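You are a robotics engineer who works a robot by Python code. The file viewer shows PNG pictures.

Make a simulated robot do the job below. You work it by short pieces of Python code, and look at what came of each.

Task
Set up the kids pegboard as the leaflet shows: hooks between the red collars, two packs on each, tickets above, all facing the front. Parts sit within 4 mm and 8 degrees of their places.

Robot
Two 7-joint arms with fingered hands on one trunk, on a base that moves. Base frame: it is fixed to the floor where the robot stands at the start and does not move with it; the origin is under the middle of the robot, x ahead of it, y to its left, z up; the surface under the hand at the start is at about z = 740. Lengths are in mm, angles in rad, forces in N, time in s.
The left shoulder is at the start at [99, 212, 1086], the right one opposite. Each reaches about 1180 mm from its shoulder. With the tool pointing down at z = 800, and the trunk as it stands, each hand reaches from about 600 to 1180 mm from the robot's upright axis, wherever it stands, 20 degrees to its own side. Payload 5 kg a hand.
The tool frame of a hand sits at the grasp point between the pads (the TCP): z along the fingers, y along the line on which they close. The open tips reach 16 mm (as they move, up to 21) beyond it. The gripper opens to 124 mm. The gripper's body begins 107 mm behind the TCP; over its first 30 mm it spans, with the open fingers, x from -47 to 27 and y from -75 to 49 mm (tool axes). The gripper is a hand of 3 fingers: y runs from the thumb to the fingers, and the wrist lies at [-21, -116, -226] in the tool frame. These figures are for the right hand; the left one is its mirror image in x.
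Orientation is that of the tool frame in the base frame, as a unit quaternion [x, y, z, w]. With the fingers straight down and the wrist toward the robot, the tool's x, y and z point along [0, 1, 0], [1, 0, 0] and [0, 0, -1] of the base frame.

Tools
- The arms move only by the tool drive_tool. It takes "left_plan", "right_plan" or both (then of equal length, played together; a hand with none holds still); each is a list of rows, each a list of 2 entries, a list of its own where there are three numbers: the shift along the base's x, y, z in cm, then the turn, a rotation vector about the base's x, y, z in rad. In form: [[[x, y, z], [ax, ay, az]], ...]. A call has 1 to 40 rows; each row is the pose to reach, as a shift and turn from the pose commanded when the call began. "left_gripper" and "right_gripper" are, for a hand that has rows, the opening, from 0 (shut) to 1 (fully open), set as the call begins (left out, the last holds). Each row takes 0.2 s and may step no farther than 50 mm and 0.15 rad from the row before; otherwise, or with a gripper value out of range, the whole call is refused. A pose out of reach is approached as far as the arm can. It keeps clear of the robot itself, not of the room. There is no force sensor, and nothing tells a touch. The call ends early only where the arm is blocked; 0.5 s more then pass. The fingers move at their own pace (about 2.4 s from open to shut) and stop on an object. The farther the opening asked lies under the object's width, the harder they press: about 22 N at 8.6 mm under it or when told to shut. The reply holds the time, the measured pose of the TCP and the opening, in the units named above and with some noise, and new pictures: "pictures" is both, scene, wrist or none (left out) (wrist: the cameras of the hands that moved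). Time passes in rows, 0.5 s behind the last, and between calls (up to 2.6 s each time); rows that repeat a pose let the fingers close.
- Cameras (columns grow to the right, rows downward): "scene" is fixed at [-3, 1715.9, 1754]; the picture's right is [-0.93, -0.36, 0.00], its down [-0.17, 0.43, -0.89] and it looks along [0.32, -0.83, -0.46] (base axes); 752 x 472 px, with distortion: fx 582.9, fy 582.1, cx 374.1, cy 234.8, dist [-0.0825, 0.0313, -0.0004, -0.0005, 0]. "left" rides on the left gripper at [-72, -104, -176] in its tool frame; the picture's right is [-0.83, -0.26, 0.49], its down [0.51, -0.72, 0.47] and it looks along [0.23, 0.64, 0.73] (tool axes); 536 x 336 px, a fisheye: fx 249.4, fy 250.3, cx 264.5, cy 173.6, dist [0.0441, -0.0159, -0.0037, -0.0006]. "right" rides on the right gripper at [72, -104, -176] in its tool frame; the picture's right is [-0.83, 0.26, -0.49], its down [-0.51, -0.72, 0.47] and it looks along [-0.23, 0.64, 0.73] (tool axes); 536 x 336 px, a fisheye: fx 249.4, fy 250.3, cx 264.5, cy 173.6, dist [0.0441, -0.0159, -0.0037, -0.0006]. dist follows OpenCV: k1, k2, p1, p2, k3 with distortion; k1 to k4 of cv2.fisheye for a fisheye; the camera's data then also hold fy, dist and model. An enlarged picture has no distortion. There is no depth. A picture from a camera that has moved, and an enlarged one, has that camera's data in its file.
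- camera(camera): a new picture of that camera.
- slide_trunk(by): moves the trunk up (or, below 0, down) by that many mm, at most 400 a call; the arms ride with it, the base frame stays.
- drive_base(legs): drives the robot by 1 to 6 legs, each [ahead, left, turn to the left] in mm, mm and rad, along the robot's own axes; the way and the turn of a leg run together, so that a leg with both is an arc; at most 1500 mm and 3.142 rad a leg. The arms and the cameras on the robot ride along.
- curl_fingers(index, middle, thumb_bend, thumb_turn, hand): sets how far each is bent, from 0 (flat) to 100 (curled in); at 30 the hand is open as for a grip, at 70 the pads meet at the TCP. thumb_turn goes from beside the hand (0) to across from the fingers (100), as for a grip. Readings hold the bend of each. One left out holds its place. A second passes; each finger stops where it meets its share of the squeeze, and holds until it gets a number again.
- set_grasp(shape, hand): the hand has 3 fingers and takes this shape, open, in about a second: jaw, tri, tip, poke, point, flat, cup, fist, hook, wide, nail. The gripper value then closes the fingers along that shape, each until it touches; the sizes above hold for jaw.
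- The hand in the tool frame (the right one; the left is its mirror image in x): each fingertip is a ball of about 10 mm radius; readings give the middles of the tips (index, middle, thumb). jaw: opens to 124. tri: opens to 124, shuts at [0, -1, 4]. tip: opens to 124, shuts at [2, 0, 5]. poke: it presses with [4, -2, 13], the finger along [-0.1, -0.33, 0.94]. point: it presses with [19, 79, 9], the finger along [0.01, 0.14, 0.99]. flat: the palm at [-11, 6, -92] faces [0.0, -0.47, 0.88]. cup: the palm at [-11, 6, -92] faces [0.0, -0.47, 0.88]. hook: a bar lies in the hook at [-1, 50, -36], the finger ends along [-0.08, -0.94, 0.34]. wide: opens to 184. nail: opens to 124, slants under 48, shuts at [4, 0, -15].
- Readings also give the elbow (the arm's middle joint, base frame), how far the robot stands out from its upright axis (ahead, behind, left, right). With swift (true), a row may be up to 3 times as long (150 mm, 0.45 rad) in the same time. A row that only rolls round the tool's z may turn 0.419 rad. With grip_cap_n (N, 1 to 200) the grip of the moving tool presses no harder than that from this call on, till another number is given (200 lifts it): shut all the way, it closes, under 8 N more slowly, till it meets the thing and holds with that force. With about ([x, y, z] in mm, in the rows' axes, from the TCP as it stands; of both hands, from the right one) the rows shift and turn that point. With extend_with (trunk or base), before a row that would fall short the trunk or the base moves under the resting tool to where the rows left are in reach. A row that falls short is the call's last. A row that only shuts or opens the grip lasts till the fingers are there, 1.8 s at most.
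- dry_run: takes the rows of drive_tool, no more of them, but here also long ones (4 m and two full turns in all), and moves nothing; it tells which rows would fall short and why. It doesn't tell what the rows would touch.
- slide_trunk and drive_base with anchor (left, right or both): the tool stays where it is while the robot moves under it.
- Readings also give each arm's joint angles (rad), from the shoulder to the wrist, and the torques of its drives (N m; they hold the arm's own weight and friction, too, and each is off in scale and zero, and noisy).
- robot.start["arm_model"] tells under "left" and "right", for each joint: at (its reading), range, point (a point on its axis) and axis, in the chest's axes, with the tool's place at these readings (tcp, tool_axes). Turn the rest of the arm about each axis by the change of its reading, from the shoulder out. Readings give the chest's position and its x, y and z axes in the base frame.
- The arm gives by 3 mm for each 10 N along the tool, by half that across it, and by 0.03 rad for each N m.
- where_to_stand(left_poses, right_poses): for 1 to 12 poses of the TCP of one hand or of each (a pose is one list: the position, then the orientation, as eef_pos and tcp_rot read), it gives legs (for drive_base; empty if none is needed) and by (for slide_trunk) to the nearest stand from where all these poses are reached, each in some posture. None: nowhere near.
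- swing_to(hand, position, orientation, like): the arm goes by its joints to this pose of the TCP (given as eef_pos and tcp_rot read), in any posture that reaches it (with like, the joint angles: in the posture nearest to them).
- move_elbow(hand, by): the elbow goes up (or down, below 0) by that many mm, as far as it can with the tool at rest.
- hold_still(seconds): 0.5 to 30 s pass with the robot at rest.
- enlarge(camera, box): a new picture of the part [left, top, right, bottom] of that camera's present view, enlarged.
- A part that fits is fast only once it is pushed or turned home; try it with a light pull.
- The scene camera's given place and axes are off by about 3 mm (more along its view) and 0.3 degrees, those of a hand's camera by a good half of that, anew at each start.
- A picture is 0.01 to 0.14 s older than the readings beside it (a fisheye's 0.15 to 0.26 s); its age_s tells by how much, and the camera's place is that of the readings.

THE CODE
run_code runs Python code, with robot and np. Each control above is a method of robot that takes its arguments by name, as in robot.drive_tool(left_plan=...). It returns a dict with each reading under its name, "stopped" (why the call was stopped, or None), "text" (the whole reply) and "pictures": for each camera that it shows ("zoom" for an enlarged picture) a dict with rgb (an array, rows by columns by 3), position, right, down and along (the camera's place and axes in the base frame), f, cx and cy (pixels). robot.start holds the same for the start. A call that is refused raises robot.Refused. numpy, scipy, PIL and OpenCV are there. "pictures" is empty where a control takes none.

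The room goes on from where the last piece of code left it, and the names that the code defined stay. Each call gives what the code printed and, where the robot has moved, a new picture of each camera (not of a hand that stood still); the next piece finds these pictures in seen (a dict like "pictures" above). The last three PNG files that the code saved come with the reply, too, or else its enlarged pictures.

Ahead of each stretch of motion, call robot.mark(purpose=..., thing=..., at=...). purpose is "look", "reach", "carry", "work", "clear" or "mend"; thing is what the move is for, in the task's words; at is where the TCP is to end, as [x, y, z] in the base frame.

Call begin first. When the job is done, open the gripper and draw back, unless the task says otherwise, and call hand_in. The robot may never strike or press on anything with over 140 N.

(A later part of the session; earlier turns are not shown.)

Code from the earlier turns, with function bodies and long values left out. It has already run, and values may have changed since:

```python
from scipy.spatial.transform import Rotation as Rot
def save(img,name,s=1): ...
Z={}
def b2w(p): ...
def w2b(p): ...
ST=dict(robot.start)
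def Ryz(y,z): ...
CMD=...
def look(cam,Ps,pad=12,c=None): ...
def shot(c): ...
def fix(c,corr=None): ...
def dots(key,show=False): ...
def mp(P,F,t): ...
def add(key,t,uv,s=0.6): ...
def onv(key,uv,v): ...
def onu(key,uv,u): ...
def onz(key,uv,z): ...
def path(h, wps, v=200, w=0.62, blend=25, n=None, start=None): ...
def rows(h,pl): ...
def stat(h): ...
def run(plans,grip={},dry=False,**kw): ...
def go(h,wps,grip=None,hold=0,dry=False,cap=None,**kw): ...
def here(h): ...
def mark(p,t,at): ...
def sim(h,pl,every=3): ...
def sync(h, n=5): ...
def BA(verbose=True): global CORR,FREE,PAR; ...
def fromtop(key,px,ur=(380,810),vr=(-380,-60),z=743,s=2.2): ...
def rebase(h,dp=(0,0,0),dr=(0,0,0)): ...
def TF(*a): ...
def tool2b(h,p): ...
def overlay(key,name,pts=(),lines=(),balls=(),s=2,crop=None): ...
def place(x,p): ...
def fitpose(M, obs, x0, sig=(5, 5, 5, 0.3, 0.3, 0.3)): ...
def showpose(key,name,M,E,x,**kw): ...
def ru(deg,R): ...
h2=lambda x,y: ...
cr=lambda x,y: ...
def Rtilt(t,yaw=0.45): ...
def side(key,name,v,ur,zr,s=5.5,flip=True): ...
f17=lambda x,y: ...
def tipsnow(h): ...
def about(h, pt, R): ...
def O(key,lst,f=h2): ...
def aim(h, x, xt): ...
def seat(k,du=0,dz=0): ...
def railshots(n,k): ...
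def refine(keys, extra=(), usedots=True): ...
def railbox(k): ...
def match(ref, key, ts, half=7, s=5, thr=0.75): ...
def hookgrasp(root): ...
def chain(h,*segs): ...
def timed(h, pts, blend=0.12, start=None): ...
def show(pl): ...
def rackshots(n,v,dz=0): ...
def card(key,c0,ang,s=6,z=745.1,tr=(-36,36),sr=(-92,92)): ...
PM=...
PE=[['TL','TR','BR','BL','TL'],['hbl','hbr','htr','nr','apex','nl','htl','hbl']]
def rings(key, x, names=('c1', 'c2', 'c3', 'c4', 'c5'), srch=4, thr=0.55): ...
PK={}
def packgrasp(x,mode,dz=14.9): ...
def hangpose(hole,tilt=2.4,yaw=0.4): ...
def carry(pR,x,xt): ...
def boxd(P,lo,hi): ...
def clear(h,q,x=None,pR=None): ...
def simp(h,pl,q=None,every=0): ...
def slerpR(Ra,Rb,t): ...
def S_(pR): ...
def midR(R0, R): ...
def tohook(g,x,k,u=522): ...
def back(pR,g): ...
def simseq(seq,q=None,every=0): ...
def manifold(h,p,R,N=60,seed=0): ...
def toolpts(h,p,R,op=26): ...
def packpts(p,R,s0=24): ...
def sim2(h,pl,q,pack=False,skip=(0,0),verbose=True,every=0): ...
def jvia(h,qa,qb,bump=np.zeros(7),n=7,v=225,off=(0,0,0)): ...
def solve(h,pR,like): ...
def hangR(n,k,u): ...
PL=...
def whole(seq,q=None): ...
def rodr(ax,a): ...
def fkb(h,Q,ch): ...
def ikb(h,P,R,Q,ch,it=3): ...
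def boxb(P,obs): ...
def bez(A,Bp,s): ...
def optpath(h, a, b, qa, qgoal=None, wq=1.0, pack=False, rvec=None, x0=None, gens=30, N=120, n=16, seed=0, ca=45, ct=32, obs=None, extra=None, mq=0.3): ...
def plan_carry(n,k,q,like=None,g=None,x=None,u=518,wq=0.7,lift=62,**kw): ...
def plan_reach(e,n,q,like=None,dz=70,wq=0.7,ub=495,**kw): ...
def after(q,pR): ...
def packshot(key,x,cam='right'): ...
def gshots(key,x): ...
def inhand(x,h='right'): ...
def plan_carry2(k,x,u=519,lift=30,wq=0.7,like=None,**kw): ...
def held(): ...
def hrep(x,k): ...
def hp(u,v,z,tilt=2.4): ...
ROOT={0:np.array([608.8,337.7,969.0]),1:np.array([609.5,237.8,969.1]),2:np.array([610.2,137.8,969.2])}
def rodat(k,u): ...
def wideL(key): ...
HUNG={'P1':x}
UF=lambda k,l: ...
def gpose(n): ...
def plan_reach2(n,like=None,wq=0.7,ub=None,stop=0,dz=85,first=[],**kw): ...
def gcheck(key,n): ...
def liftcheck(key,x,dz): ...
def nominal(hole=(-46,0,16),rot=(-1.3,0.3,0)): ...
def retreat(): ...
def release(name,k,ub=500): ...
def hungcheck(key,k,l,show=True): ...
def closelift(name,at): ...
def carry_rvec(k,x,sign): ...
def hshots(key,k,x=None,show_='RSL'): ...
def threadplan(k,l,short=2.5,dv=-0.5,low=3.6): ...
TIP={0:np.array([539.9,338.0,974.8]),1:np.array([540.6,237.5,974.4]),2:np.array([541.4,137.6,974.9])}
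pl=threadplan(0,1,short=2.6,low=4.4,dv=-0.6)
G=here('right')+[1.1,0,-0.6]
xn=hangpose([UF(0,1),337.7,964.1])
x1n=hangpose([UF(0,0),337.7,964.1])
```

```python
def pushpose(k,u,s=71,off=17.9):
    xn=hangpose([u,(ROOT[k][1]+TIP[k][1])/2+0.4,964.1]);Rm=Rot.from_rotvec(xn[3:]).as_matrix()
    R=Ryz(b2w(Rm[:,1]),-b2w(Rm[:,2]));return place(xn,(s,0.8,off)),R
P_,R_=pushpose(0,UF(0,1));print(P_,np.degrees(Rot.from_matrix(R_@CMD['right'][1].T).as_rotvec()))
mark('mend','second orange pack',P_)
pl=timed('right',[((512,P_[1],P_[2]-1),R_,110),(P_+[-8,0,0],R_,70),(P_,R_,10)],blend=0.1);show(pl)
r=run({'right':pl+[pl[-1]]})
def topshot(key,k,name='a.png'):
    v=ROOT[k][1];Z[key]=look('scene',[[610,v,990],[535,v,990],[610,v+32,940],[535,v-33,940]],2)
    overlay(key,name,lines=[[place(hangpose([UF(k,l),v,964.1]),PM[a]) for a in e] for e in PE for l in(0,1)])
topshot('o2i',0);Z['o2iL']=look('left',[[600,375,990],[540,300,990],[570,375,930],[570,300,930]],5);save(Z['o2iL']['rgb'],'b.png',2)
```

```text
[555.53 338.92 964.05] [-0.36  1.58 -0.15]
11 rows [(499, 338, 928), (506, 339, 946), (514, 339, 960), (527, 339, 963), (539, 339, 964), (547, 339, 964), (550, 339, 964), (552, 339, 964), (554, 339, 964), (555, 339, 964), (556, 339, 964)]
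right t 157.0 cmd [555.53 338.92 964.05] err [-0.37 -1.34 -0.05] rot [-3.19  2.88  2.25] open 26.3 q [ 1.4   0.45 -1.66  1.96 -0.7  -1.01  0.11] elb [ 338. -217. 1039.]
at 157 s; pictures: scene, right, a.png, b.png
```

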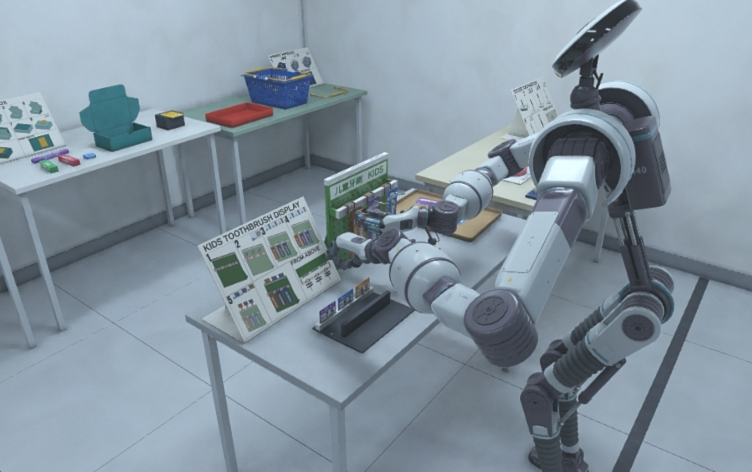

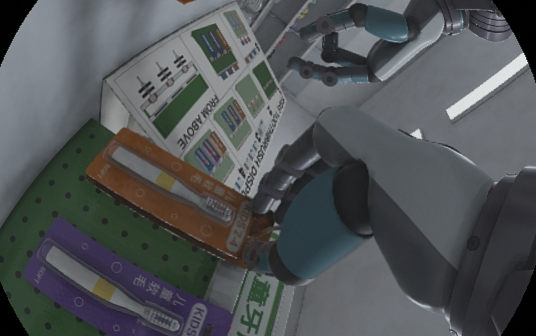

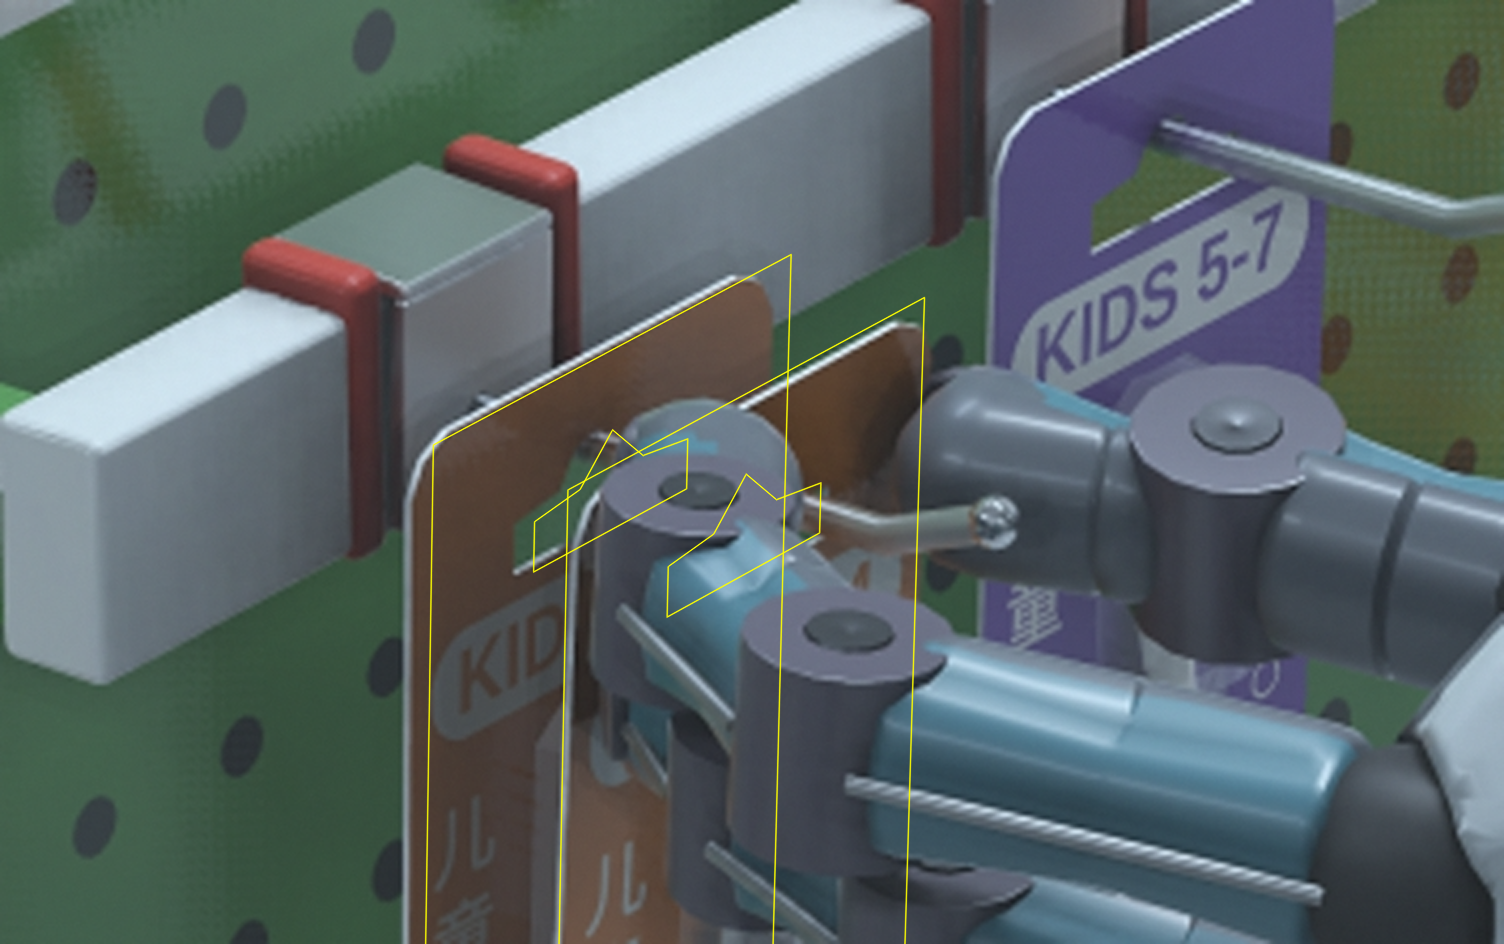

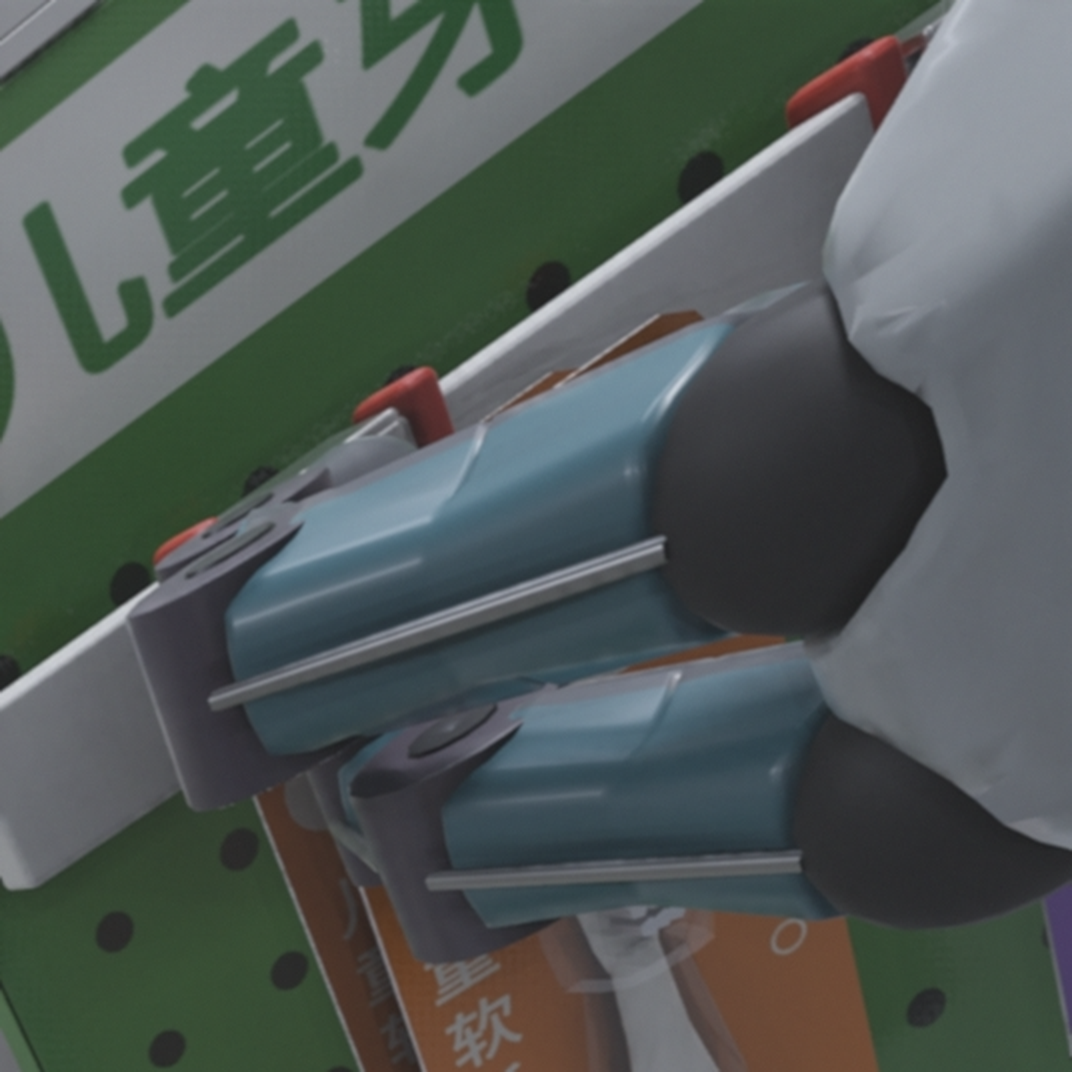

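```python
G=here('right')+[1.6,0.3,0]
r=run({'right':[(b2w(G),R_)]*2});topshot('o2j',0,'a.png')
mark('clear','second orange pack',(497,G[1],G[2]))
pl=timed('right',[(G+[-5,0,0],None,30),((497,G[1],G[2]),None,150)]);show(pl)
r=run({'right':pl});topshot('o2k',0,'b.png')
```

```text
right t 157.7 cmd [557.13 339.22 964.05] err [-0.42  0.9   1.85] rot [-3.19  2.88  2.25] open 26.3 q [ 1.4   0.45 -1.66  1.96 -0.7  -1.    0.12] elb [ 337. -218. 1040.]
5 rows [(553, 339, 964), (539, 339, 964), (516, 339, 964), (501, 339, 964), (497, 339, 964)]
right t 159.5 cmd [497.   339.22 964.05] err [-0.31  0.22 -0.15] rot [-3.19  2.88  2.25] open 26.3 q [ 1.35  0.44 -1.68  2.06 -0.73 -1.1   0.05] elb [ 323. -216. 1022.]
at 159 s; pictures: scene, right, a.png, b.png
```

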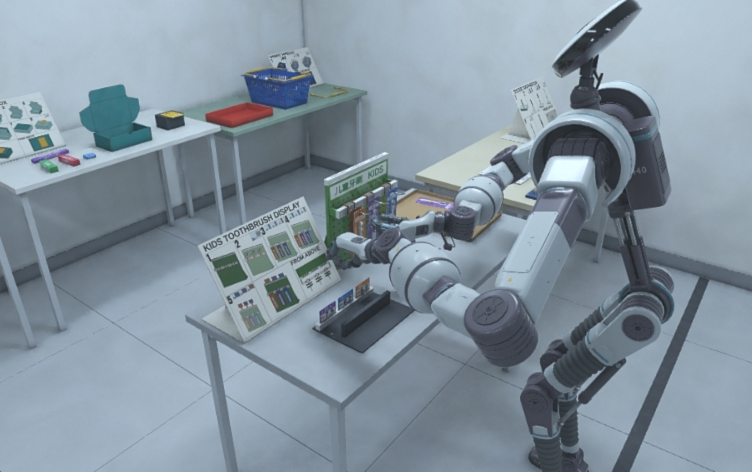

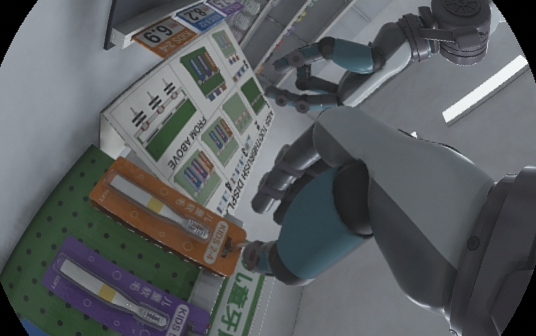

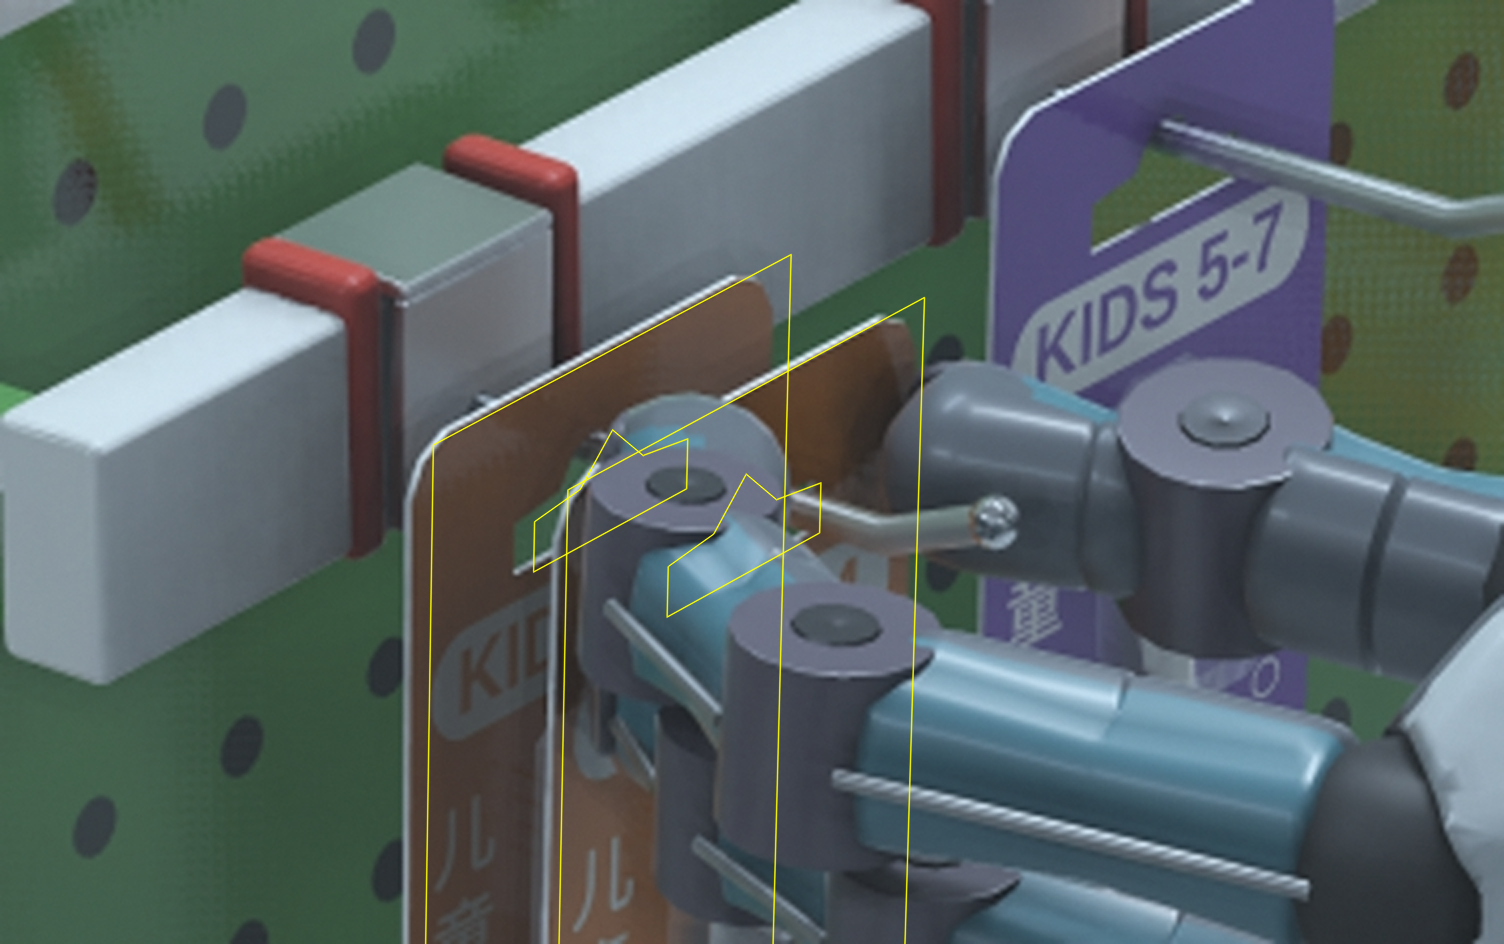

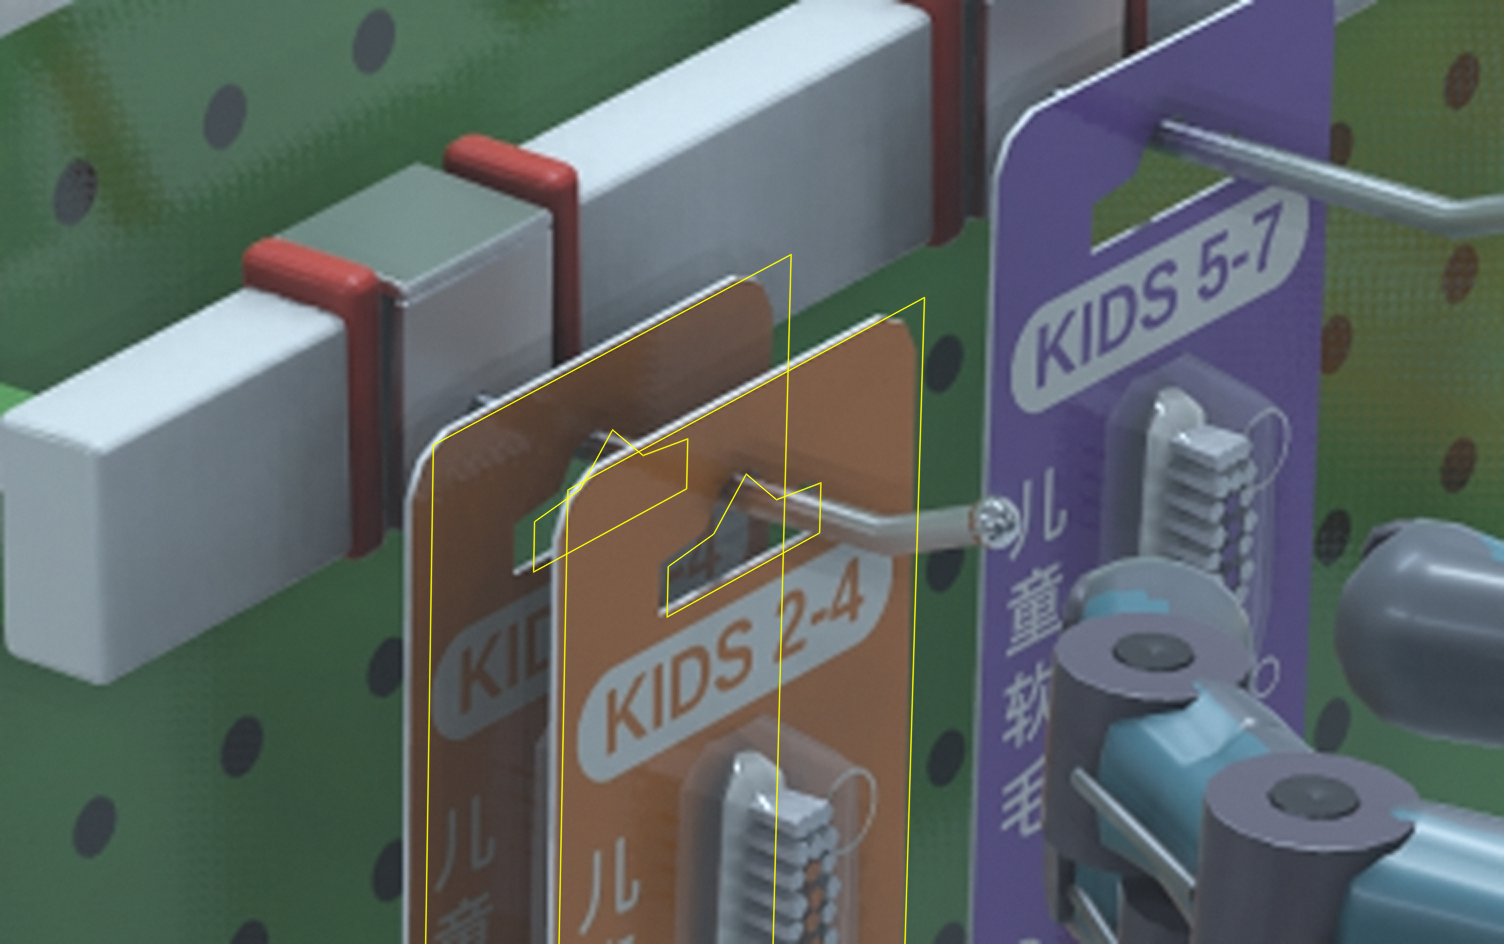

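```python
g=gpose('P2');rv0=Rot.from_matrix(g[1]@CMD['right'][1].T).as_rotvec();rv1=rv0*(1-2*np.pi/np.linalg.norm(rv0));res={}
for rv_ in (rv0,rv1):
    print(w2b(rv_),np.linalg.norm(rv_));like=[1.9,0.85,-2.1,1.45,-2.1,1.3,-0.8] if w2b(rv_)[0]<0 else PL['P2']
    pl,g=plan_reach2('P2',like=like,dz=80,rvec=rv_,mq=0.22,wq=0.5);res[w2b(rv_)[0]<0]=pl
    q,_=sim2('right',pl,np.array(ST['right_joint angles']),verbose=False)
    pR=hangR('P2',1,520);r0=Rot.from_matrix(pR[1]@g[1].T).as_rotvec()
    if w2b(r0)[0]*w2b(rv_)[0]>0: r0=r0*(1-2*np.pi/np.linalg.norm(r0))
    p_,_=plan_carry('P2',1,q,rvec=r0,gens=20,N=90,mq=0.22);sim2('right',p_,q,True,skip=(4,3))
```

```text
[ 2.18  0.19 -2.09] 3.0295926109940288
  cost 10.6 margin 0.19 arm 92 tool 32 x [-0.99 -1.46 -0.58  0.66 -2.29 -0.4   0.31  0.48  0.33  0.44 -0.19  0.93]
n 32 err 0.0 margin 0.22 dq 0.13 | arm 78 hand-tray r31 | tool 31 fing-rods r3 q [ 1.16  0.86 -0.97  1.45  0.49 -1.7   1.95] elb [ 223. -395. 1057.]
32 rows [(495, 319, 959), (492, 282, 949), (491, 240, 939), (492, 198, 928), (494, 155, 919), (499, 113, 910), (506, 71, 901), (515, 30, 893), (525, -10, 885), (536, -49, 879), (548, -86, 872), (561, -120, 867), (574, -151, 862), (586, -180, 858), (598, -205, 855), (609, -227, 852), (619, -245, 849), (627, -261, 847), (634, -274, 846), (640, -284, 845), (645, -291, 844), (648, -297, 843), (650, -301, 843), (651, -303, 842), (651, -303, 841), (651, -303, 830), (651, -303, 805), (651, -303, 784), (651, -303, 773), (651, -303, 766), (651, -303, 762), (651, -303, 762)]
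  cost 9.5 margin 0.26 arm 80 tool 32 x [ 0.34 -1.56 -0.01 -0.67 -0.51  0.61 -0.2   0.06  0.85 -0.15  0.29  0.25]
n 30 err 0.0 margin 0.24 dq 0.11 | arm 80 cam-table r28 | tool 30 pack-rods r24 q [ 1.44  0.64 -1.86  2.11 -0.87 -1.09  0.28] elb [ 314. -301. 1073.]
[-2.34 -0.21  2.25] 3.2535926961855566
  cost 10.4 margin 0.35 arm 104 tool 32 x [-0.69 -0.9  -0.56 -0.16 -0.22 -0.2   0.13 -0.12 -0.13  0.1  -0.17 -0.02]
n 32 err 0.0 margin 0.31 dq 0.17 | arm 78 hand-tray r31 | tool 28 fing-packs r6 q [ 1.97  0.84 -2.25  1.45 -2.06  1.29 -0.79] elb [ 318. -380. 1262.]
32 rows [(496, 319, 958), (496, 282, 947), (496, 244, 935), (498, 208, 925), (500, 174, 916), (504, 143, 908), (508, 113, 901), (514, 84, 895), (520, 57, 889), (526, 32, 884), (533, 7, 879), (540, -17, 875), (548, -40, 872), (556, -62, 868), (564, -84, 865), (572, -105, 863), (580, -126, 860), (589, -147, 858), (597, -167, 856), (605, -187, 854), (614, -207, 851), (622, -227, 849), (630, -247, 847), (638, -267, 845), (645, -287, 843), (650, -300, 831), (651, -303, 806), (651, -303, 784), (651, -303, 773), (651, -303, 766), (651, -303, 762), (651, -303, 762)]
  cost 9.9 margin 0.32 arm 80 tool 32 x [ 0.27 -0.55 -0.21 -0.86  0.17  0.09 -0.09 -0.11  0.18 -0.02 -0.13  0.03]
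n 31 err 0.0 margin 0.31 dq 0.15 | arm 80 cam-table r29 | tool 31 pack-packs r23 q [ 1.22  0.67 -1.61  2.11 -0.89 -0.95  0.13] elb [ 262. -316. 1014.]
at 159 s; pictures: none, as the robot has not moved
```

```python
pl=res[False];g=gpose('P2')
r=run({'right':list(pl)},dry=True)
if 'every row' in r['text']:
    mark('reach','second purple pack',g[0])
    r=run({'right':pl+[pl[-1]]})
    x=gcheck('p2b','P2')
```

```text
32 rows: every row is in reach
right fingertips at the last pose, as now bent (base frame): [[546.0, -498.0, 757.0], [521.0, -495.0, 758.0], [543.0, -450.0, 759.0]]
right t 166.1 cmd [ 651.35 -303.37  761.8 ] err [0.27 0.07 1.  ] rot [ 2.85 -3.45  5.49] open 26.3 q [ 1.17  0.87 -0.99  1.46  0.5  -1.69  1.96] elb [ 224. -398. 1064.]
[[ 663.97 -324.88  758.28]
 [ 639.41 -328.39  757.19]
 [ 647.79 -279.8   759.95]]
pos [ 672.38 -299.18  745.86] rot deg [  0.01  -0.   189.52] sd [0.27 1.06 1.84] [0.17 0.17 0.56] res [0.11 0.23 0.24 0.18]
tips on card (s,t,h) [[ 12.55  23.95  12.42]
 [ 37.35  23.35  11.32]
 [ 21.05 -23.18  14.09]]
at 166 s; pictures: scene, right, a.png, b.png
```

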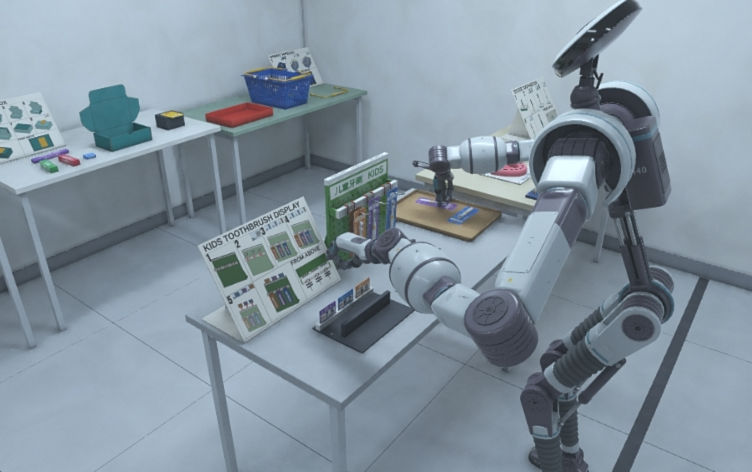

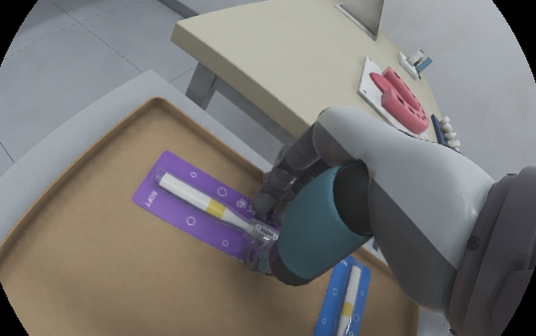

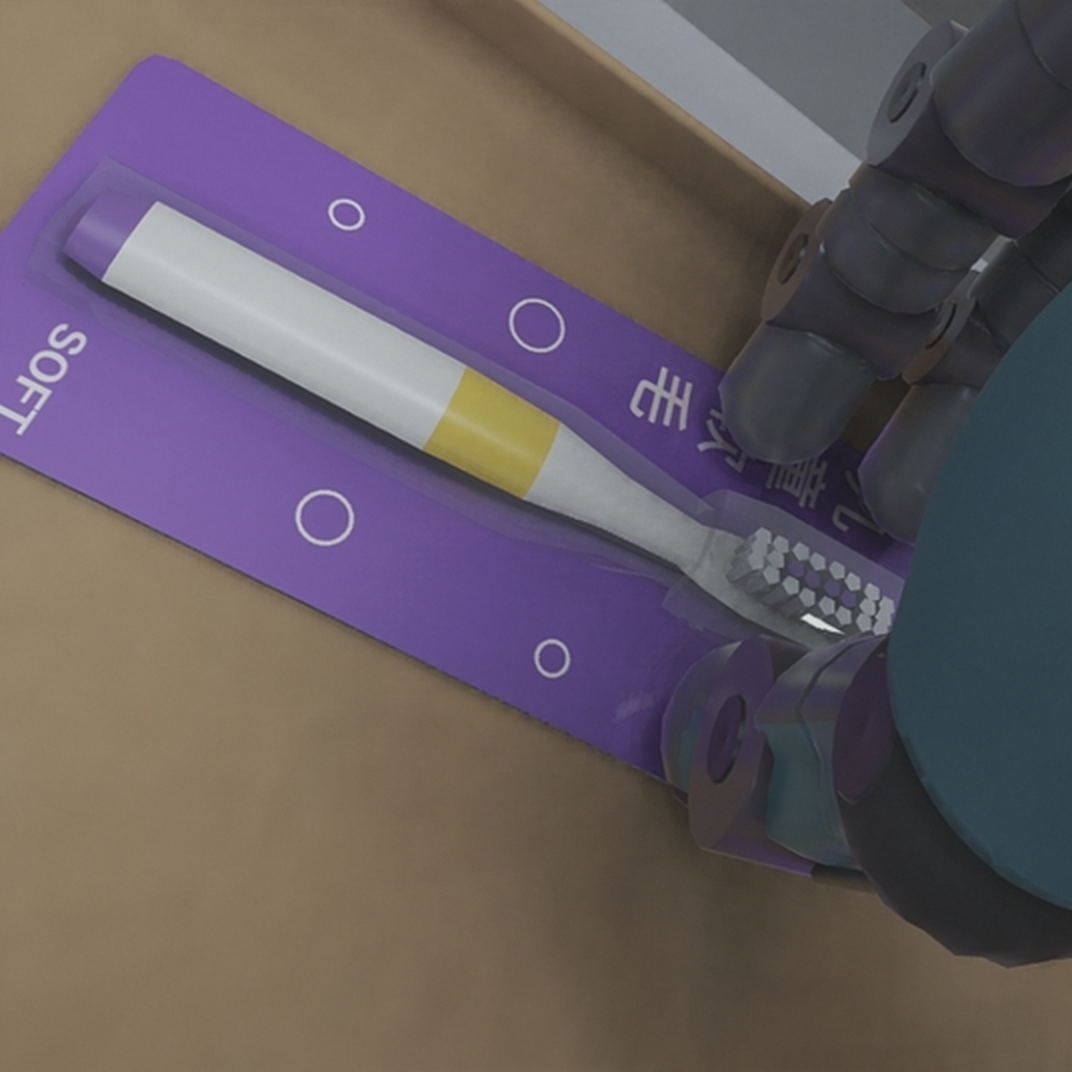

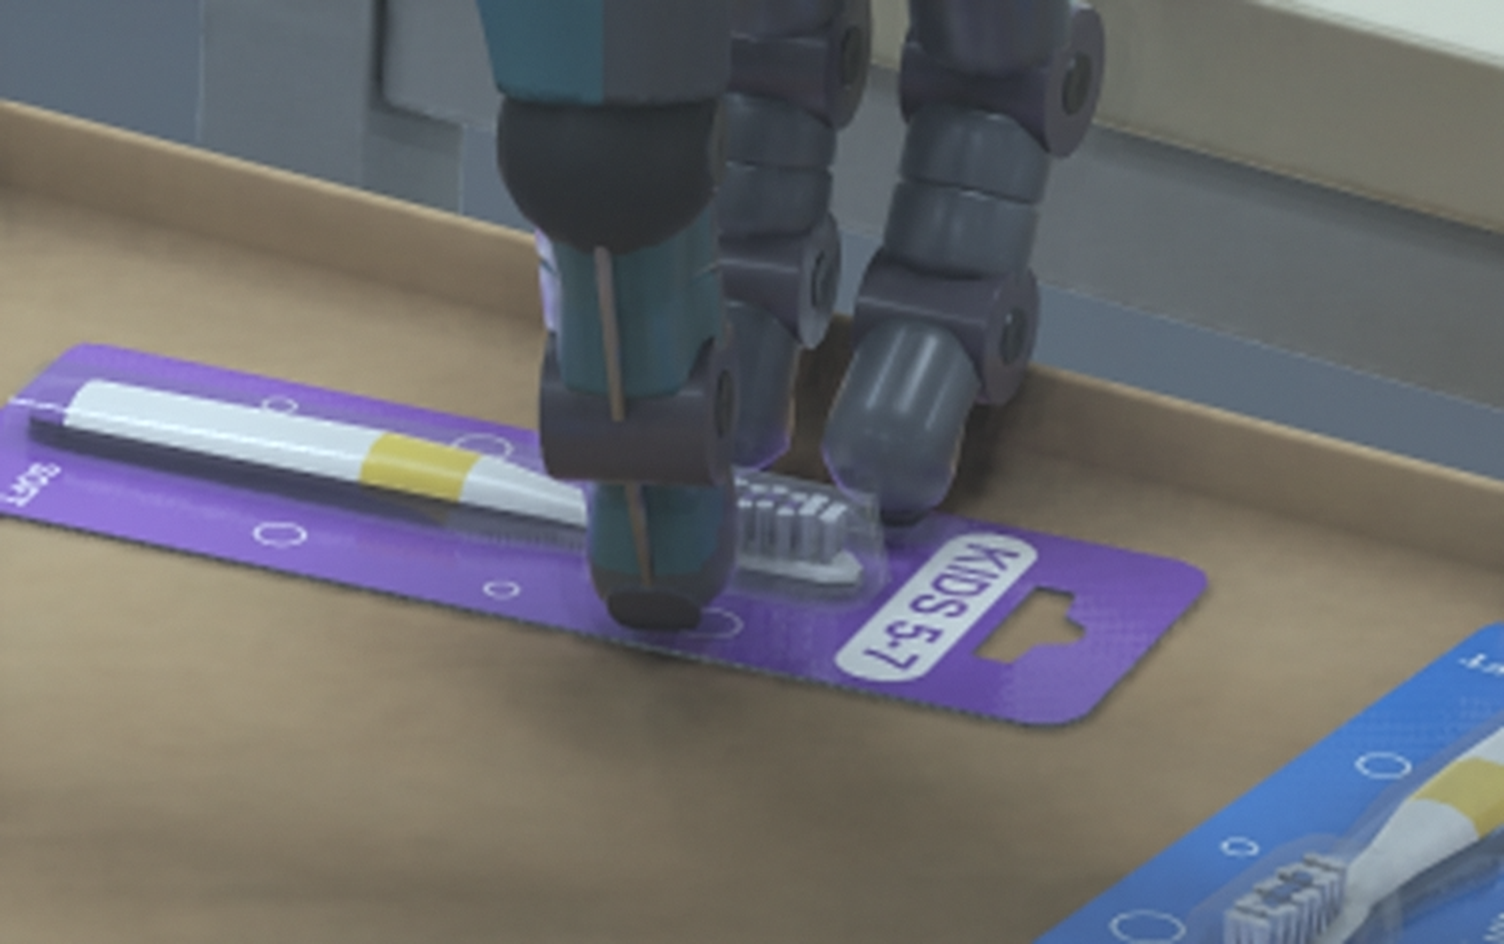

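```python
if closelift('second purple pack',(557,238,920)): x=liftcheck('p2d',PK['P2'],26)
```

```text
right t 167.5 cmd [ 651.35 -303.37  761.8 ] err [ 0.34 -0.54 -0.7 ] rot [ 5.25 -4.95  5.49] open 12.6 q [ 1.17  0.87 -0.99  1.46  0.5  -1.69  1.96] elb [ 223. -397. 1062.]
[[8.8, 14.3, 4.7], [-15.6, 14.8, 5.4], [0.3, -18.8, 3.5]] [67.0, 67.0, 65.0, 100.0]
right t 168.9 cmd [ 651.35 -303.37  787.8 ] err [-0.12 -0.05  0.3 ] rot [ 5.25 -4.95  5.49] open 12.5 q [ 1.18  0.89 -0.97  1.49  0.52 -1.73  1.95] elb [ 220. -402. 1066.]
[[8.8, 14.3, 4.7], [-15.6, 14.8, 5.4], [0.3, -18.8, 3.5]]
[[ 662.41 -315.95  783.39]
 [ 638.47 -320.67  782.55]
 [ 648.29 -284.83  784.68]]
pos [ 672.51 -298.05  770.57] rot deg [  1.53   0.15 189.91] sd [0.27 0.92 1.64] [2.43 2.25 0.68] res [0.19 0.09 0.14 0.2 ]
pos [ 672.81 -296.85  771.93] rot deg [  2.62   0.18 189.04] sd [0.29 0.56 0.78] [1.83 1.88 0.67] res [0.73 0.25 0.54 0.41 0.56 1.09]
in hand: hole [-48.02  -3.57  13.92] rot [ 0.03 -1.59  0.62]
at 169 s; pictures: scene, right, a.png, b.png
```

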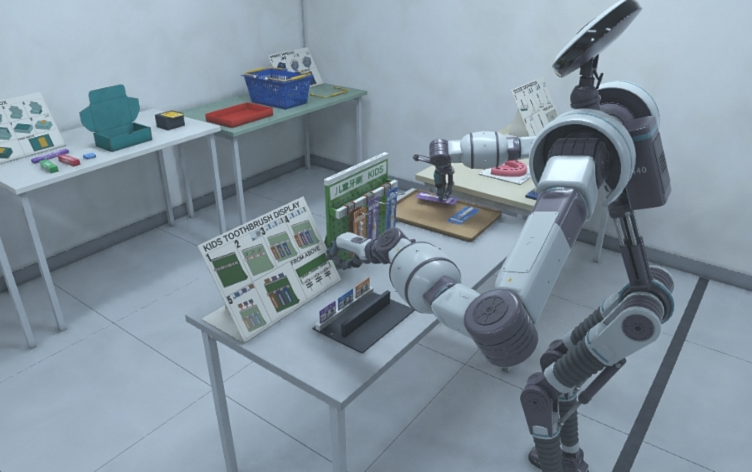

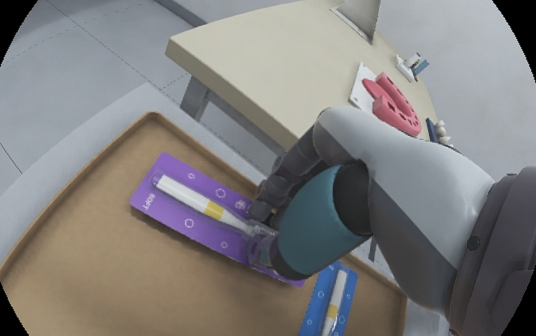

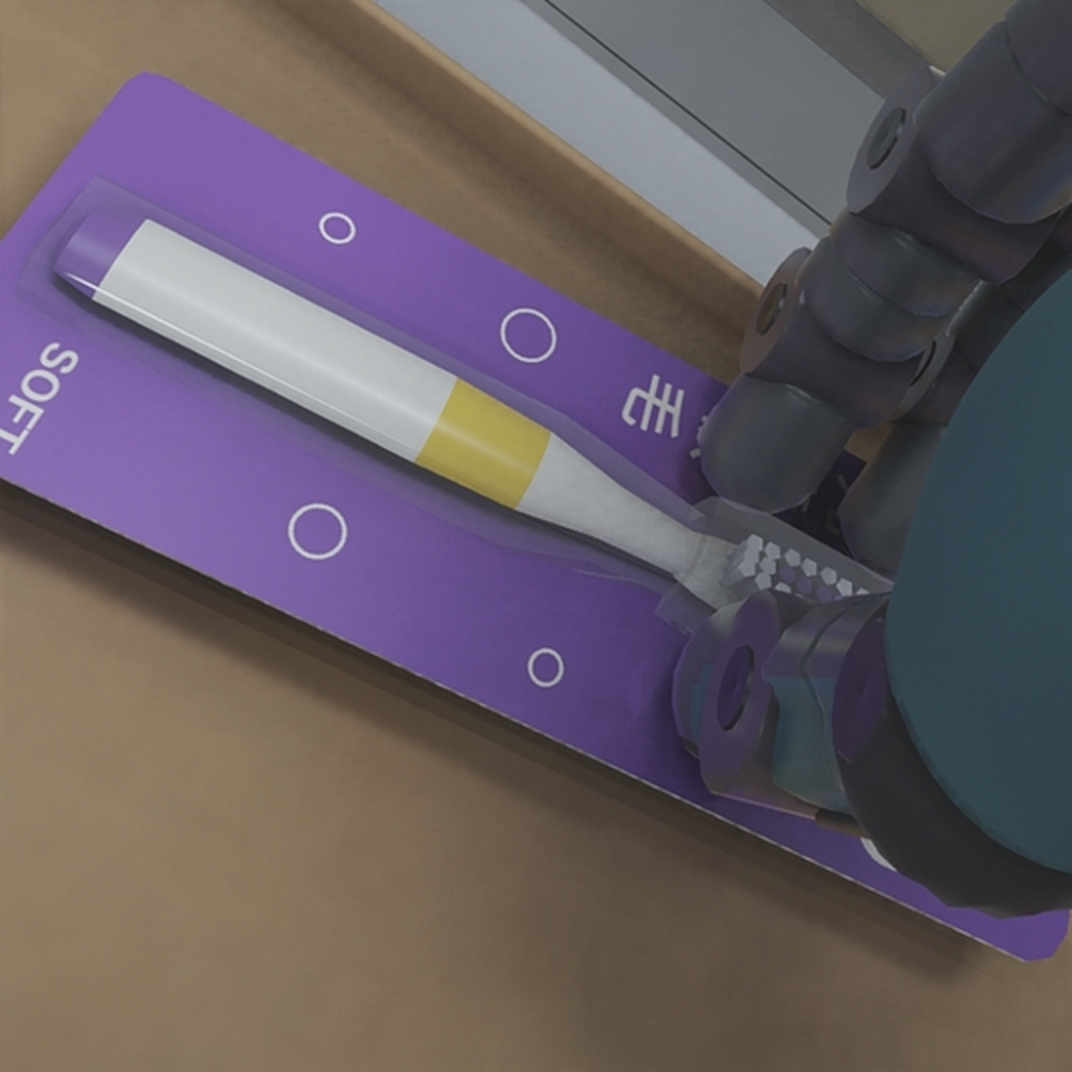

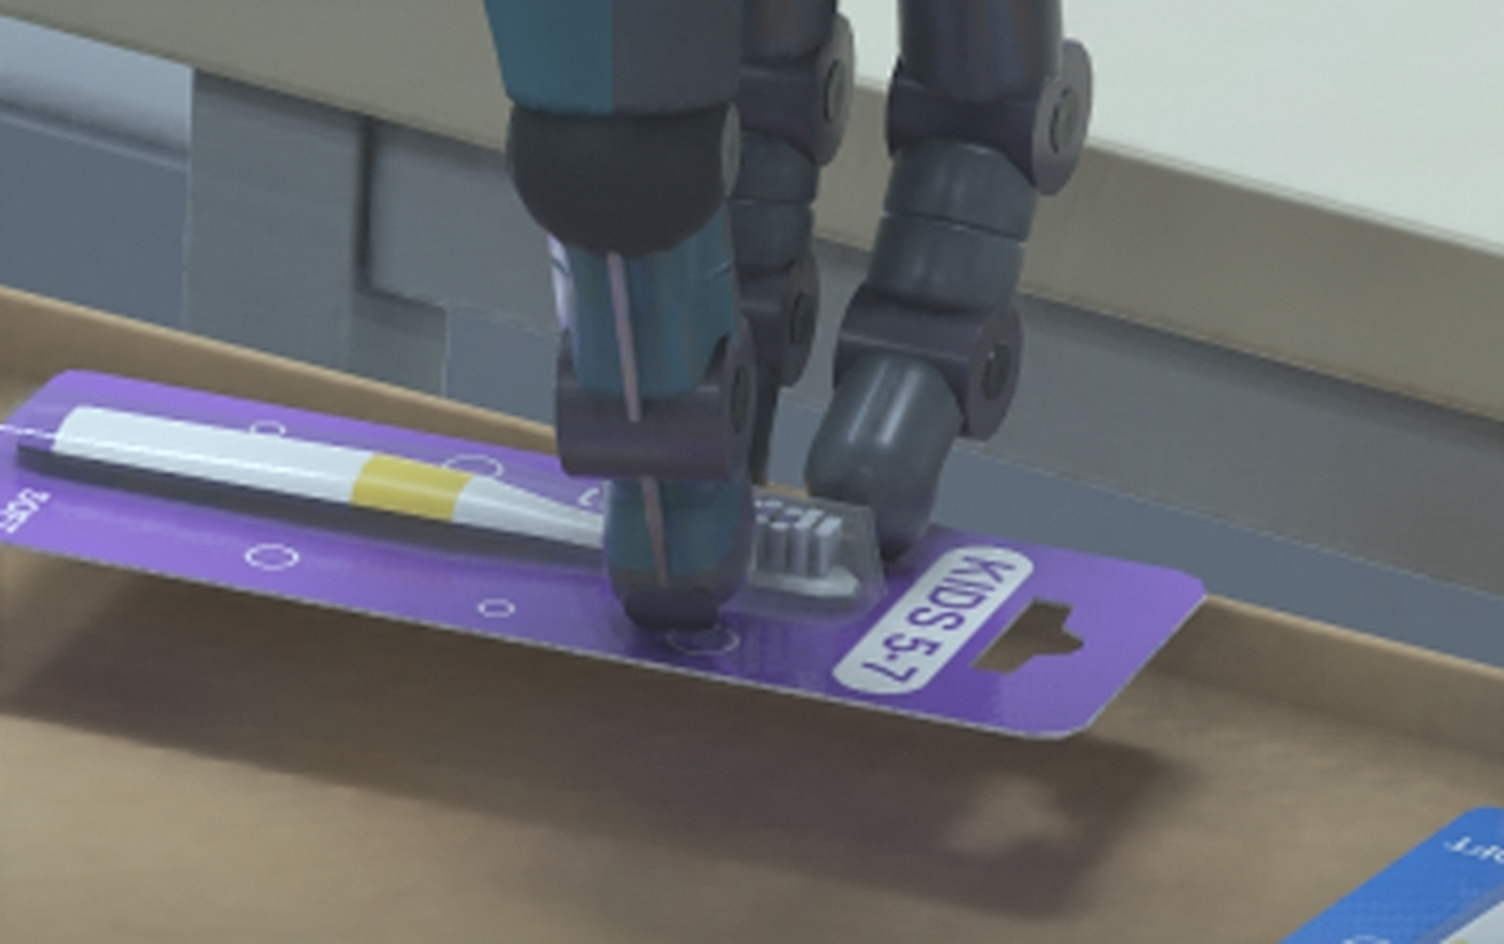

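```python
x=nominal(hole=(-46.3,-2,17.3),rot=(-1.0,1.0,-0.3))
pl,pR=plan_carry2(1,x,u=521,lift=40,rvec=carry_rvec(1,x,-1),mq=0.2,wq=0.4)
r=run({'right':list(pl)},dry=True)
```

```text
[-2.19 -0.18  2.06]
  cost 9.4 margin 0.27 arm 74 tool 32 x [ 0.52 -1.41  0.03 -0.84 -0.6   0.46 -0.25  0.11  0.79 -0.16  0.28  0.22]
n 28 err 0.0 margin 0.23 dq 0.11 | arm 74 cam-table r26 | tool 31 pack-packs r19 q [ 1.5   0.6  -1.93  2.09 -0.88 -1.16  0.32] elb [ 330. -287. 1087.]
28 rows [(651, -303, 802), (651, -302, 822), (650, -299, 831), (649, -295, 834), (647, -290, 837), (644, -283, 841), (641, -275, 845), (636, -266, 849), (630, -255, 853), (624, -243, 858), (616, -229, 863), (608, -212, 868), (598, -194, 874), (588, -173, 880), (576, -150, 886), (564, -123, 893), (551, -94, 899), (538, -61, 905), (525, -26, 911), (513, 13, 917), (502, 54, 922), (493, 97, 925), (488, 140, 928), (487, 184, 928), (491, 221, 928), (500, 237, 927), (506, 240, 927), (506, 240, 927)]
28 rows: every row is in reach
right fingertips at the last pose, as now bent (base frame): [[563.0, 100.0, 919.0], [562.0, 101.0, 943.0], [551.0, 69.0, 928.0]]
at 169 s; pictures: scene
```

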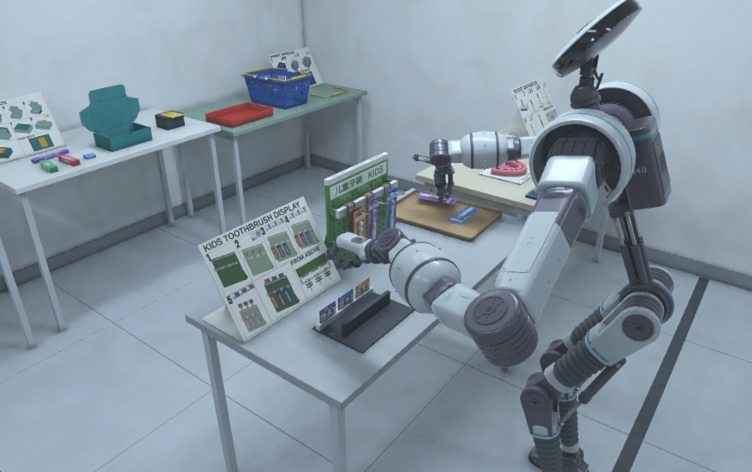

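```python
g0=(here('right'),CMD['right'][1]);x0=x.copy()
r=run({'right':pl+[pl[-1]]*2});print(ST['right_fingertips'])
hshots('p2e',1)
```

```text
right t 174.9 cmd [506.5  239.94 927.17] err [-0.38 -0.04 -0.37] rot [-6.07  2.15 -3.52] open 11.7 q [ 1.49  0.61 -1.93  2.1  -0.87 -1.16  0.31] elb [ 329. -289. 1086.]
[[8.8, 14.3, 4.7], [-16.1, 14.7, 4.9], [-0.2, -17.9, 2.3]]
['p2eW'] 3 corr [ 0.77  0.23 -0.32] [0.05 0.24 0.26] rms 0.18 []
['p2eRW'] 17 corr [ 2.96  3.65 -0.6 ] [-2.33  0.66 -1.15] rms 0.10 []
at 175 s; pictures: scene, right, a.png, b.png, c.png
```

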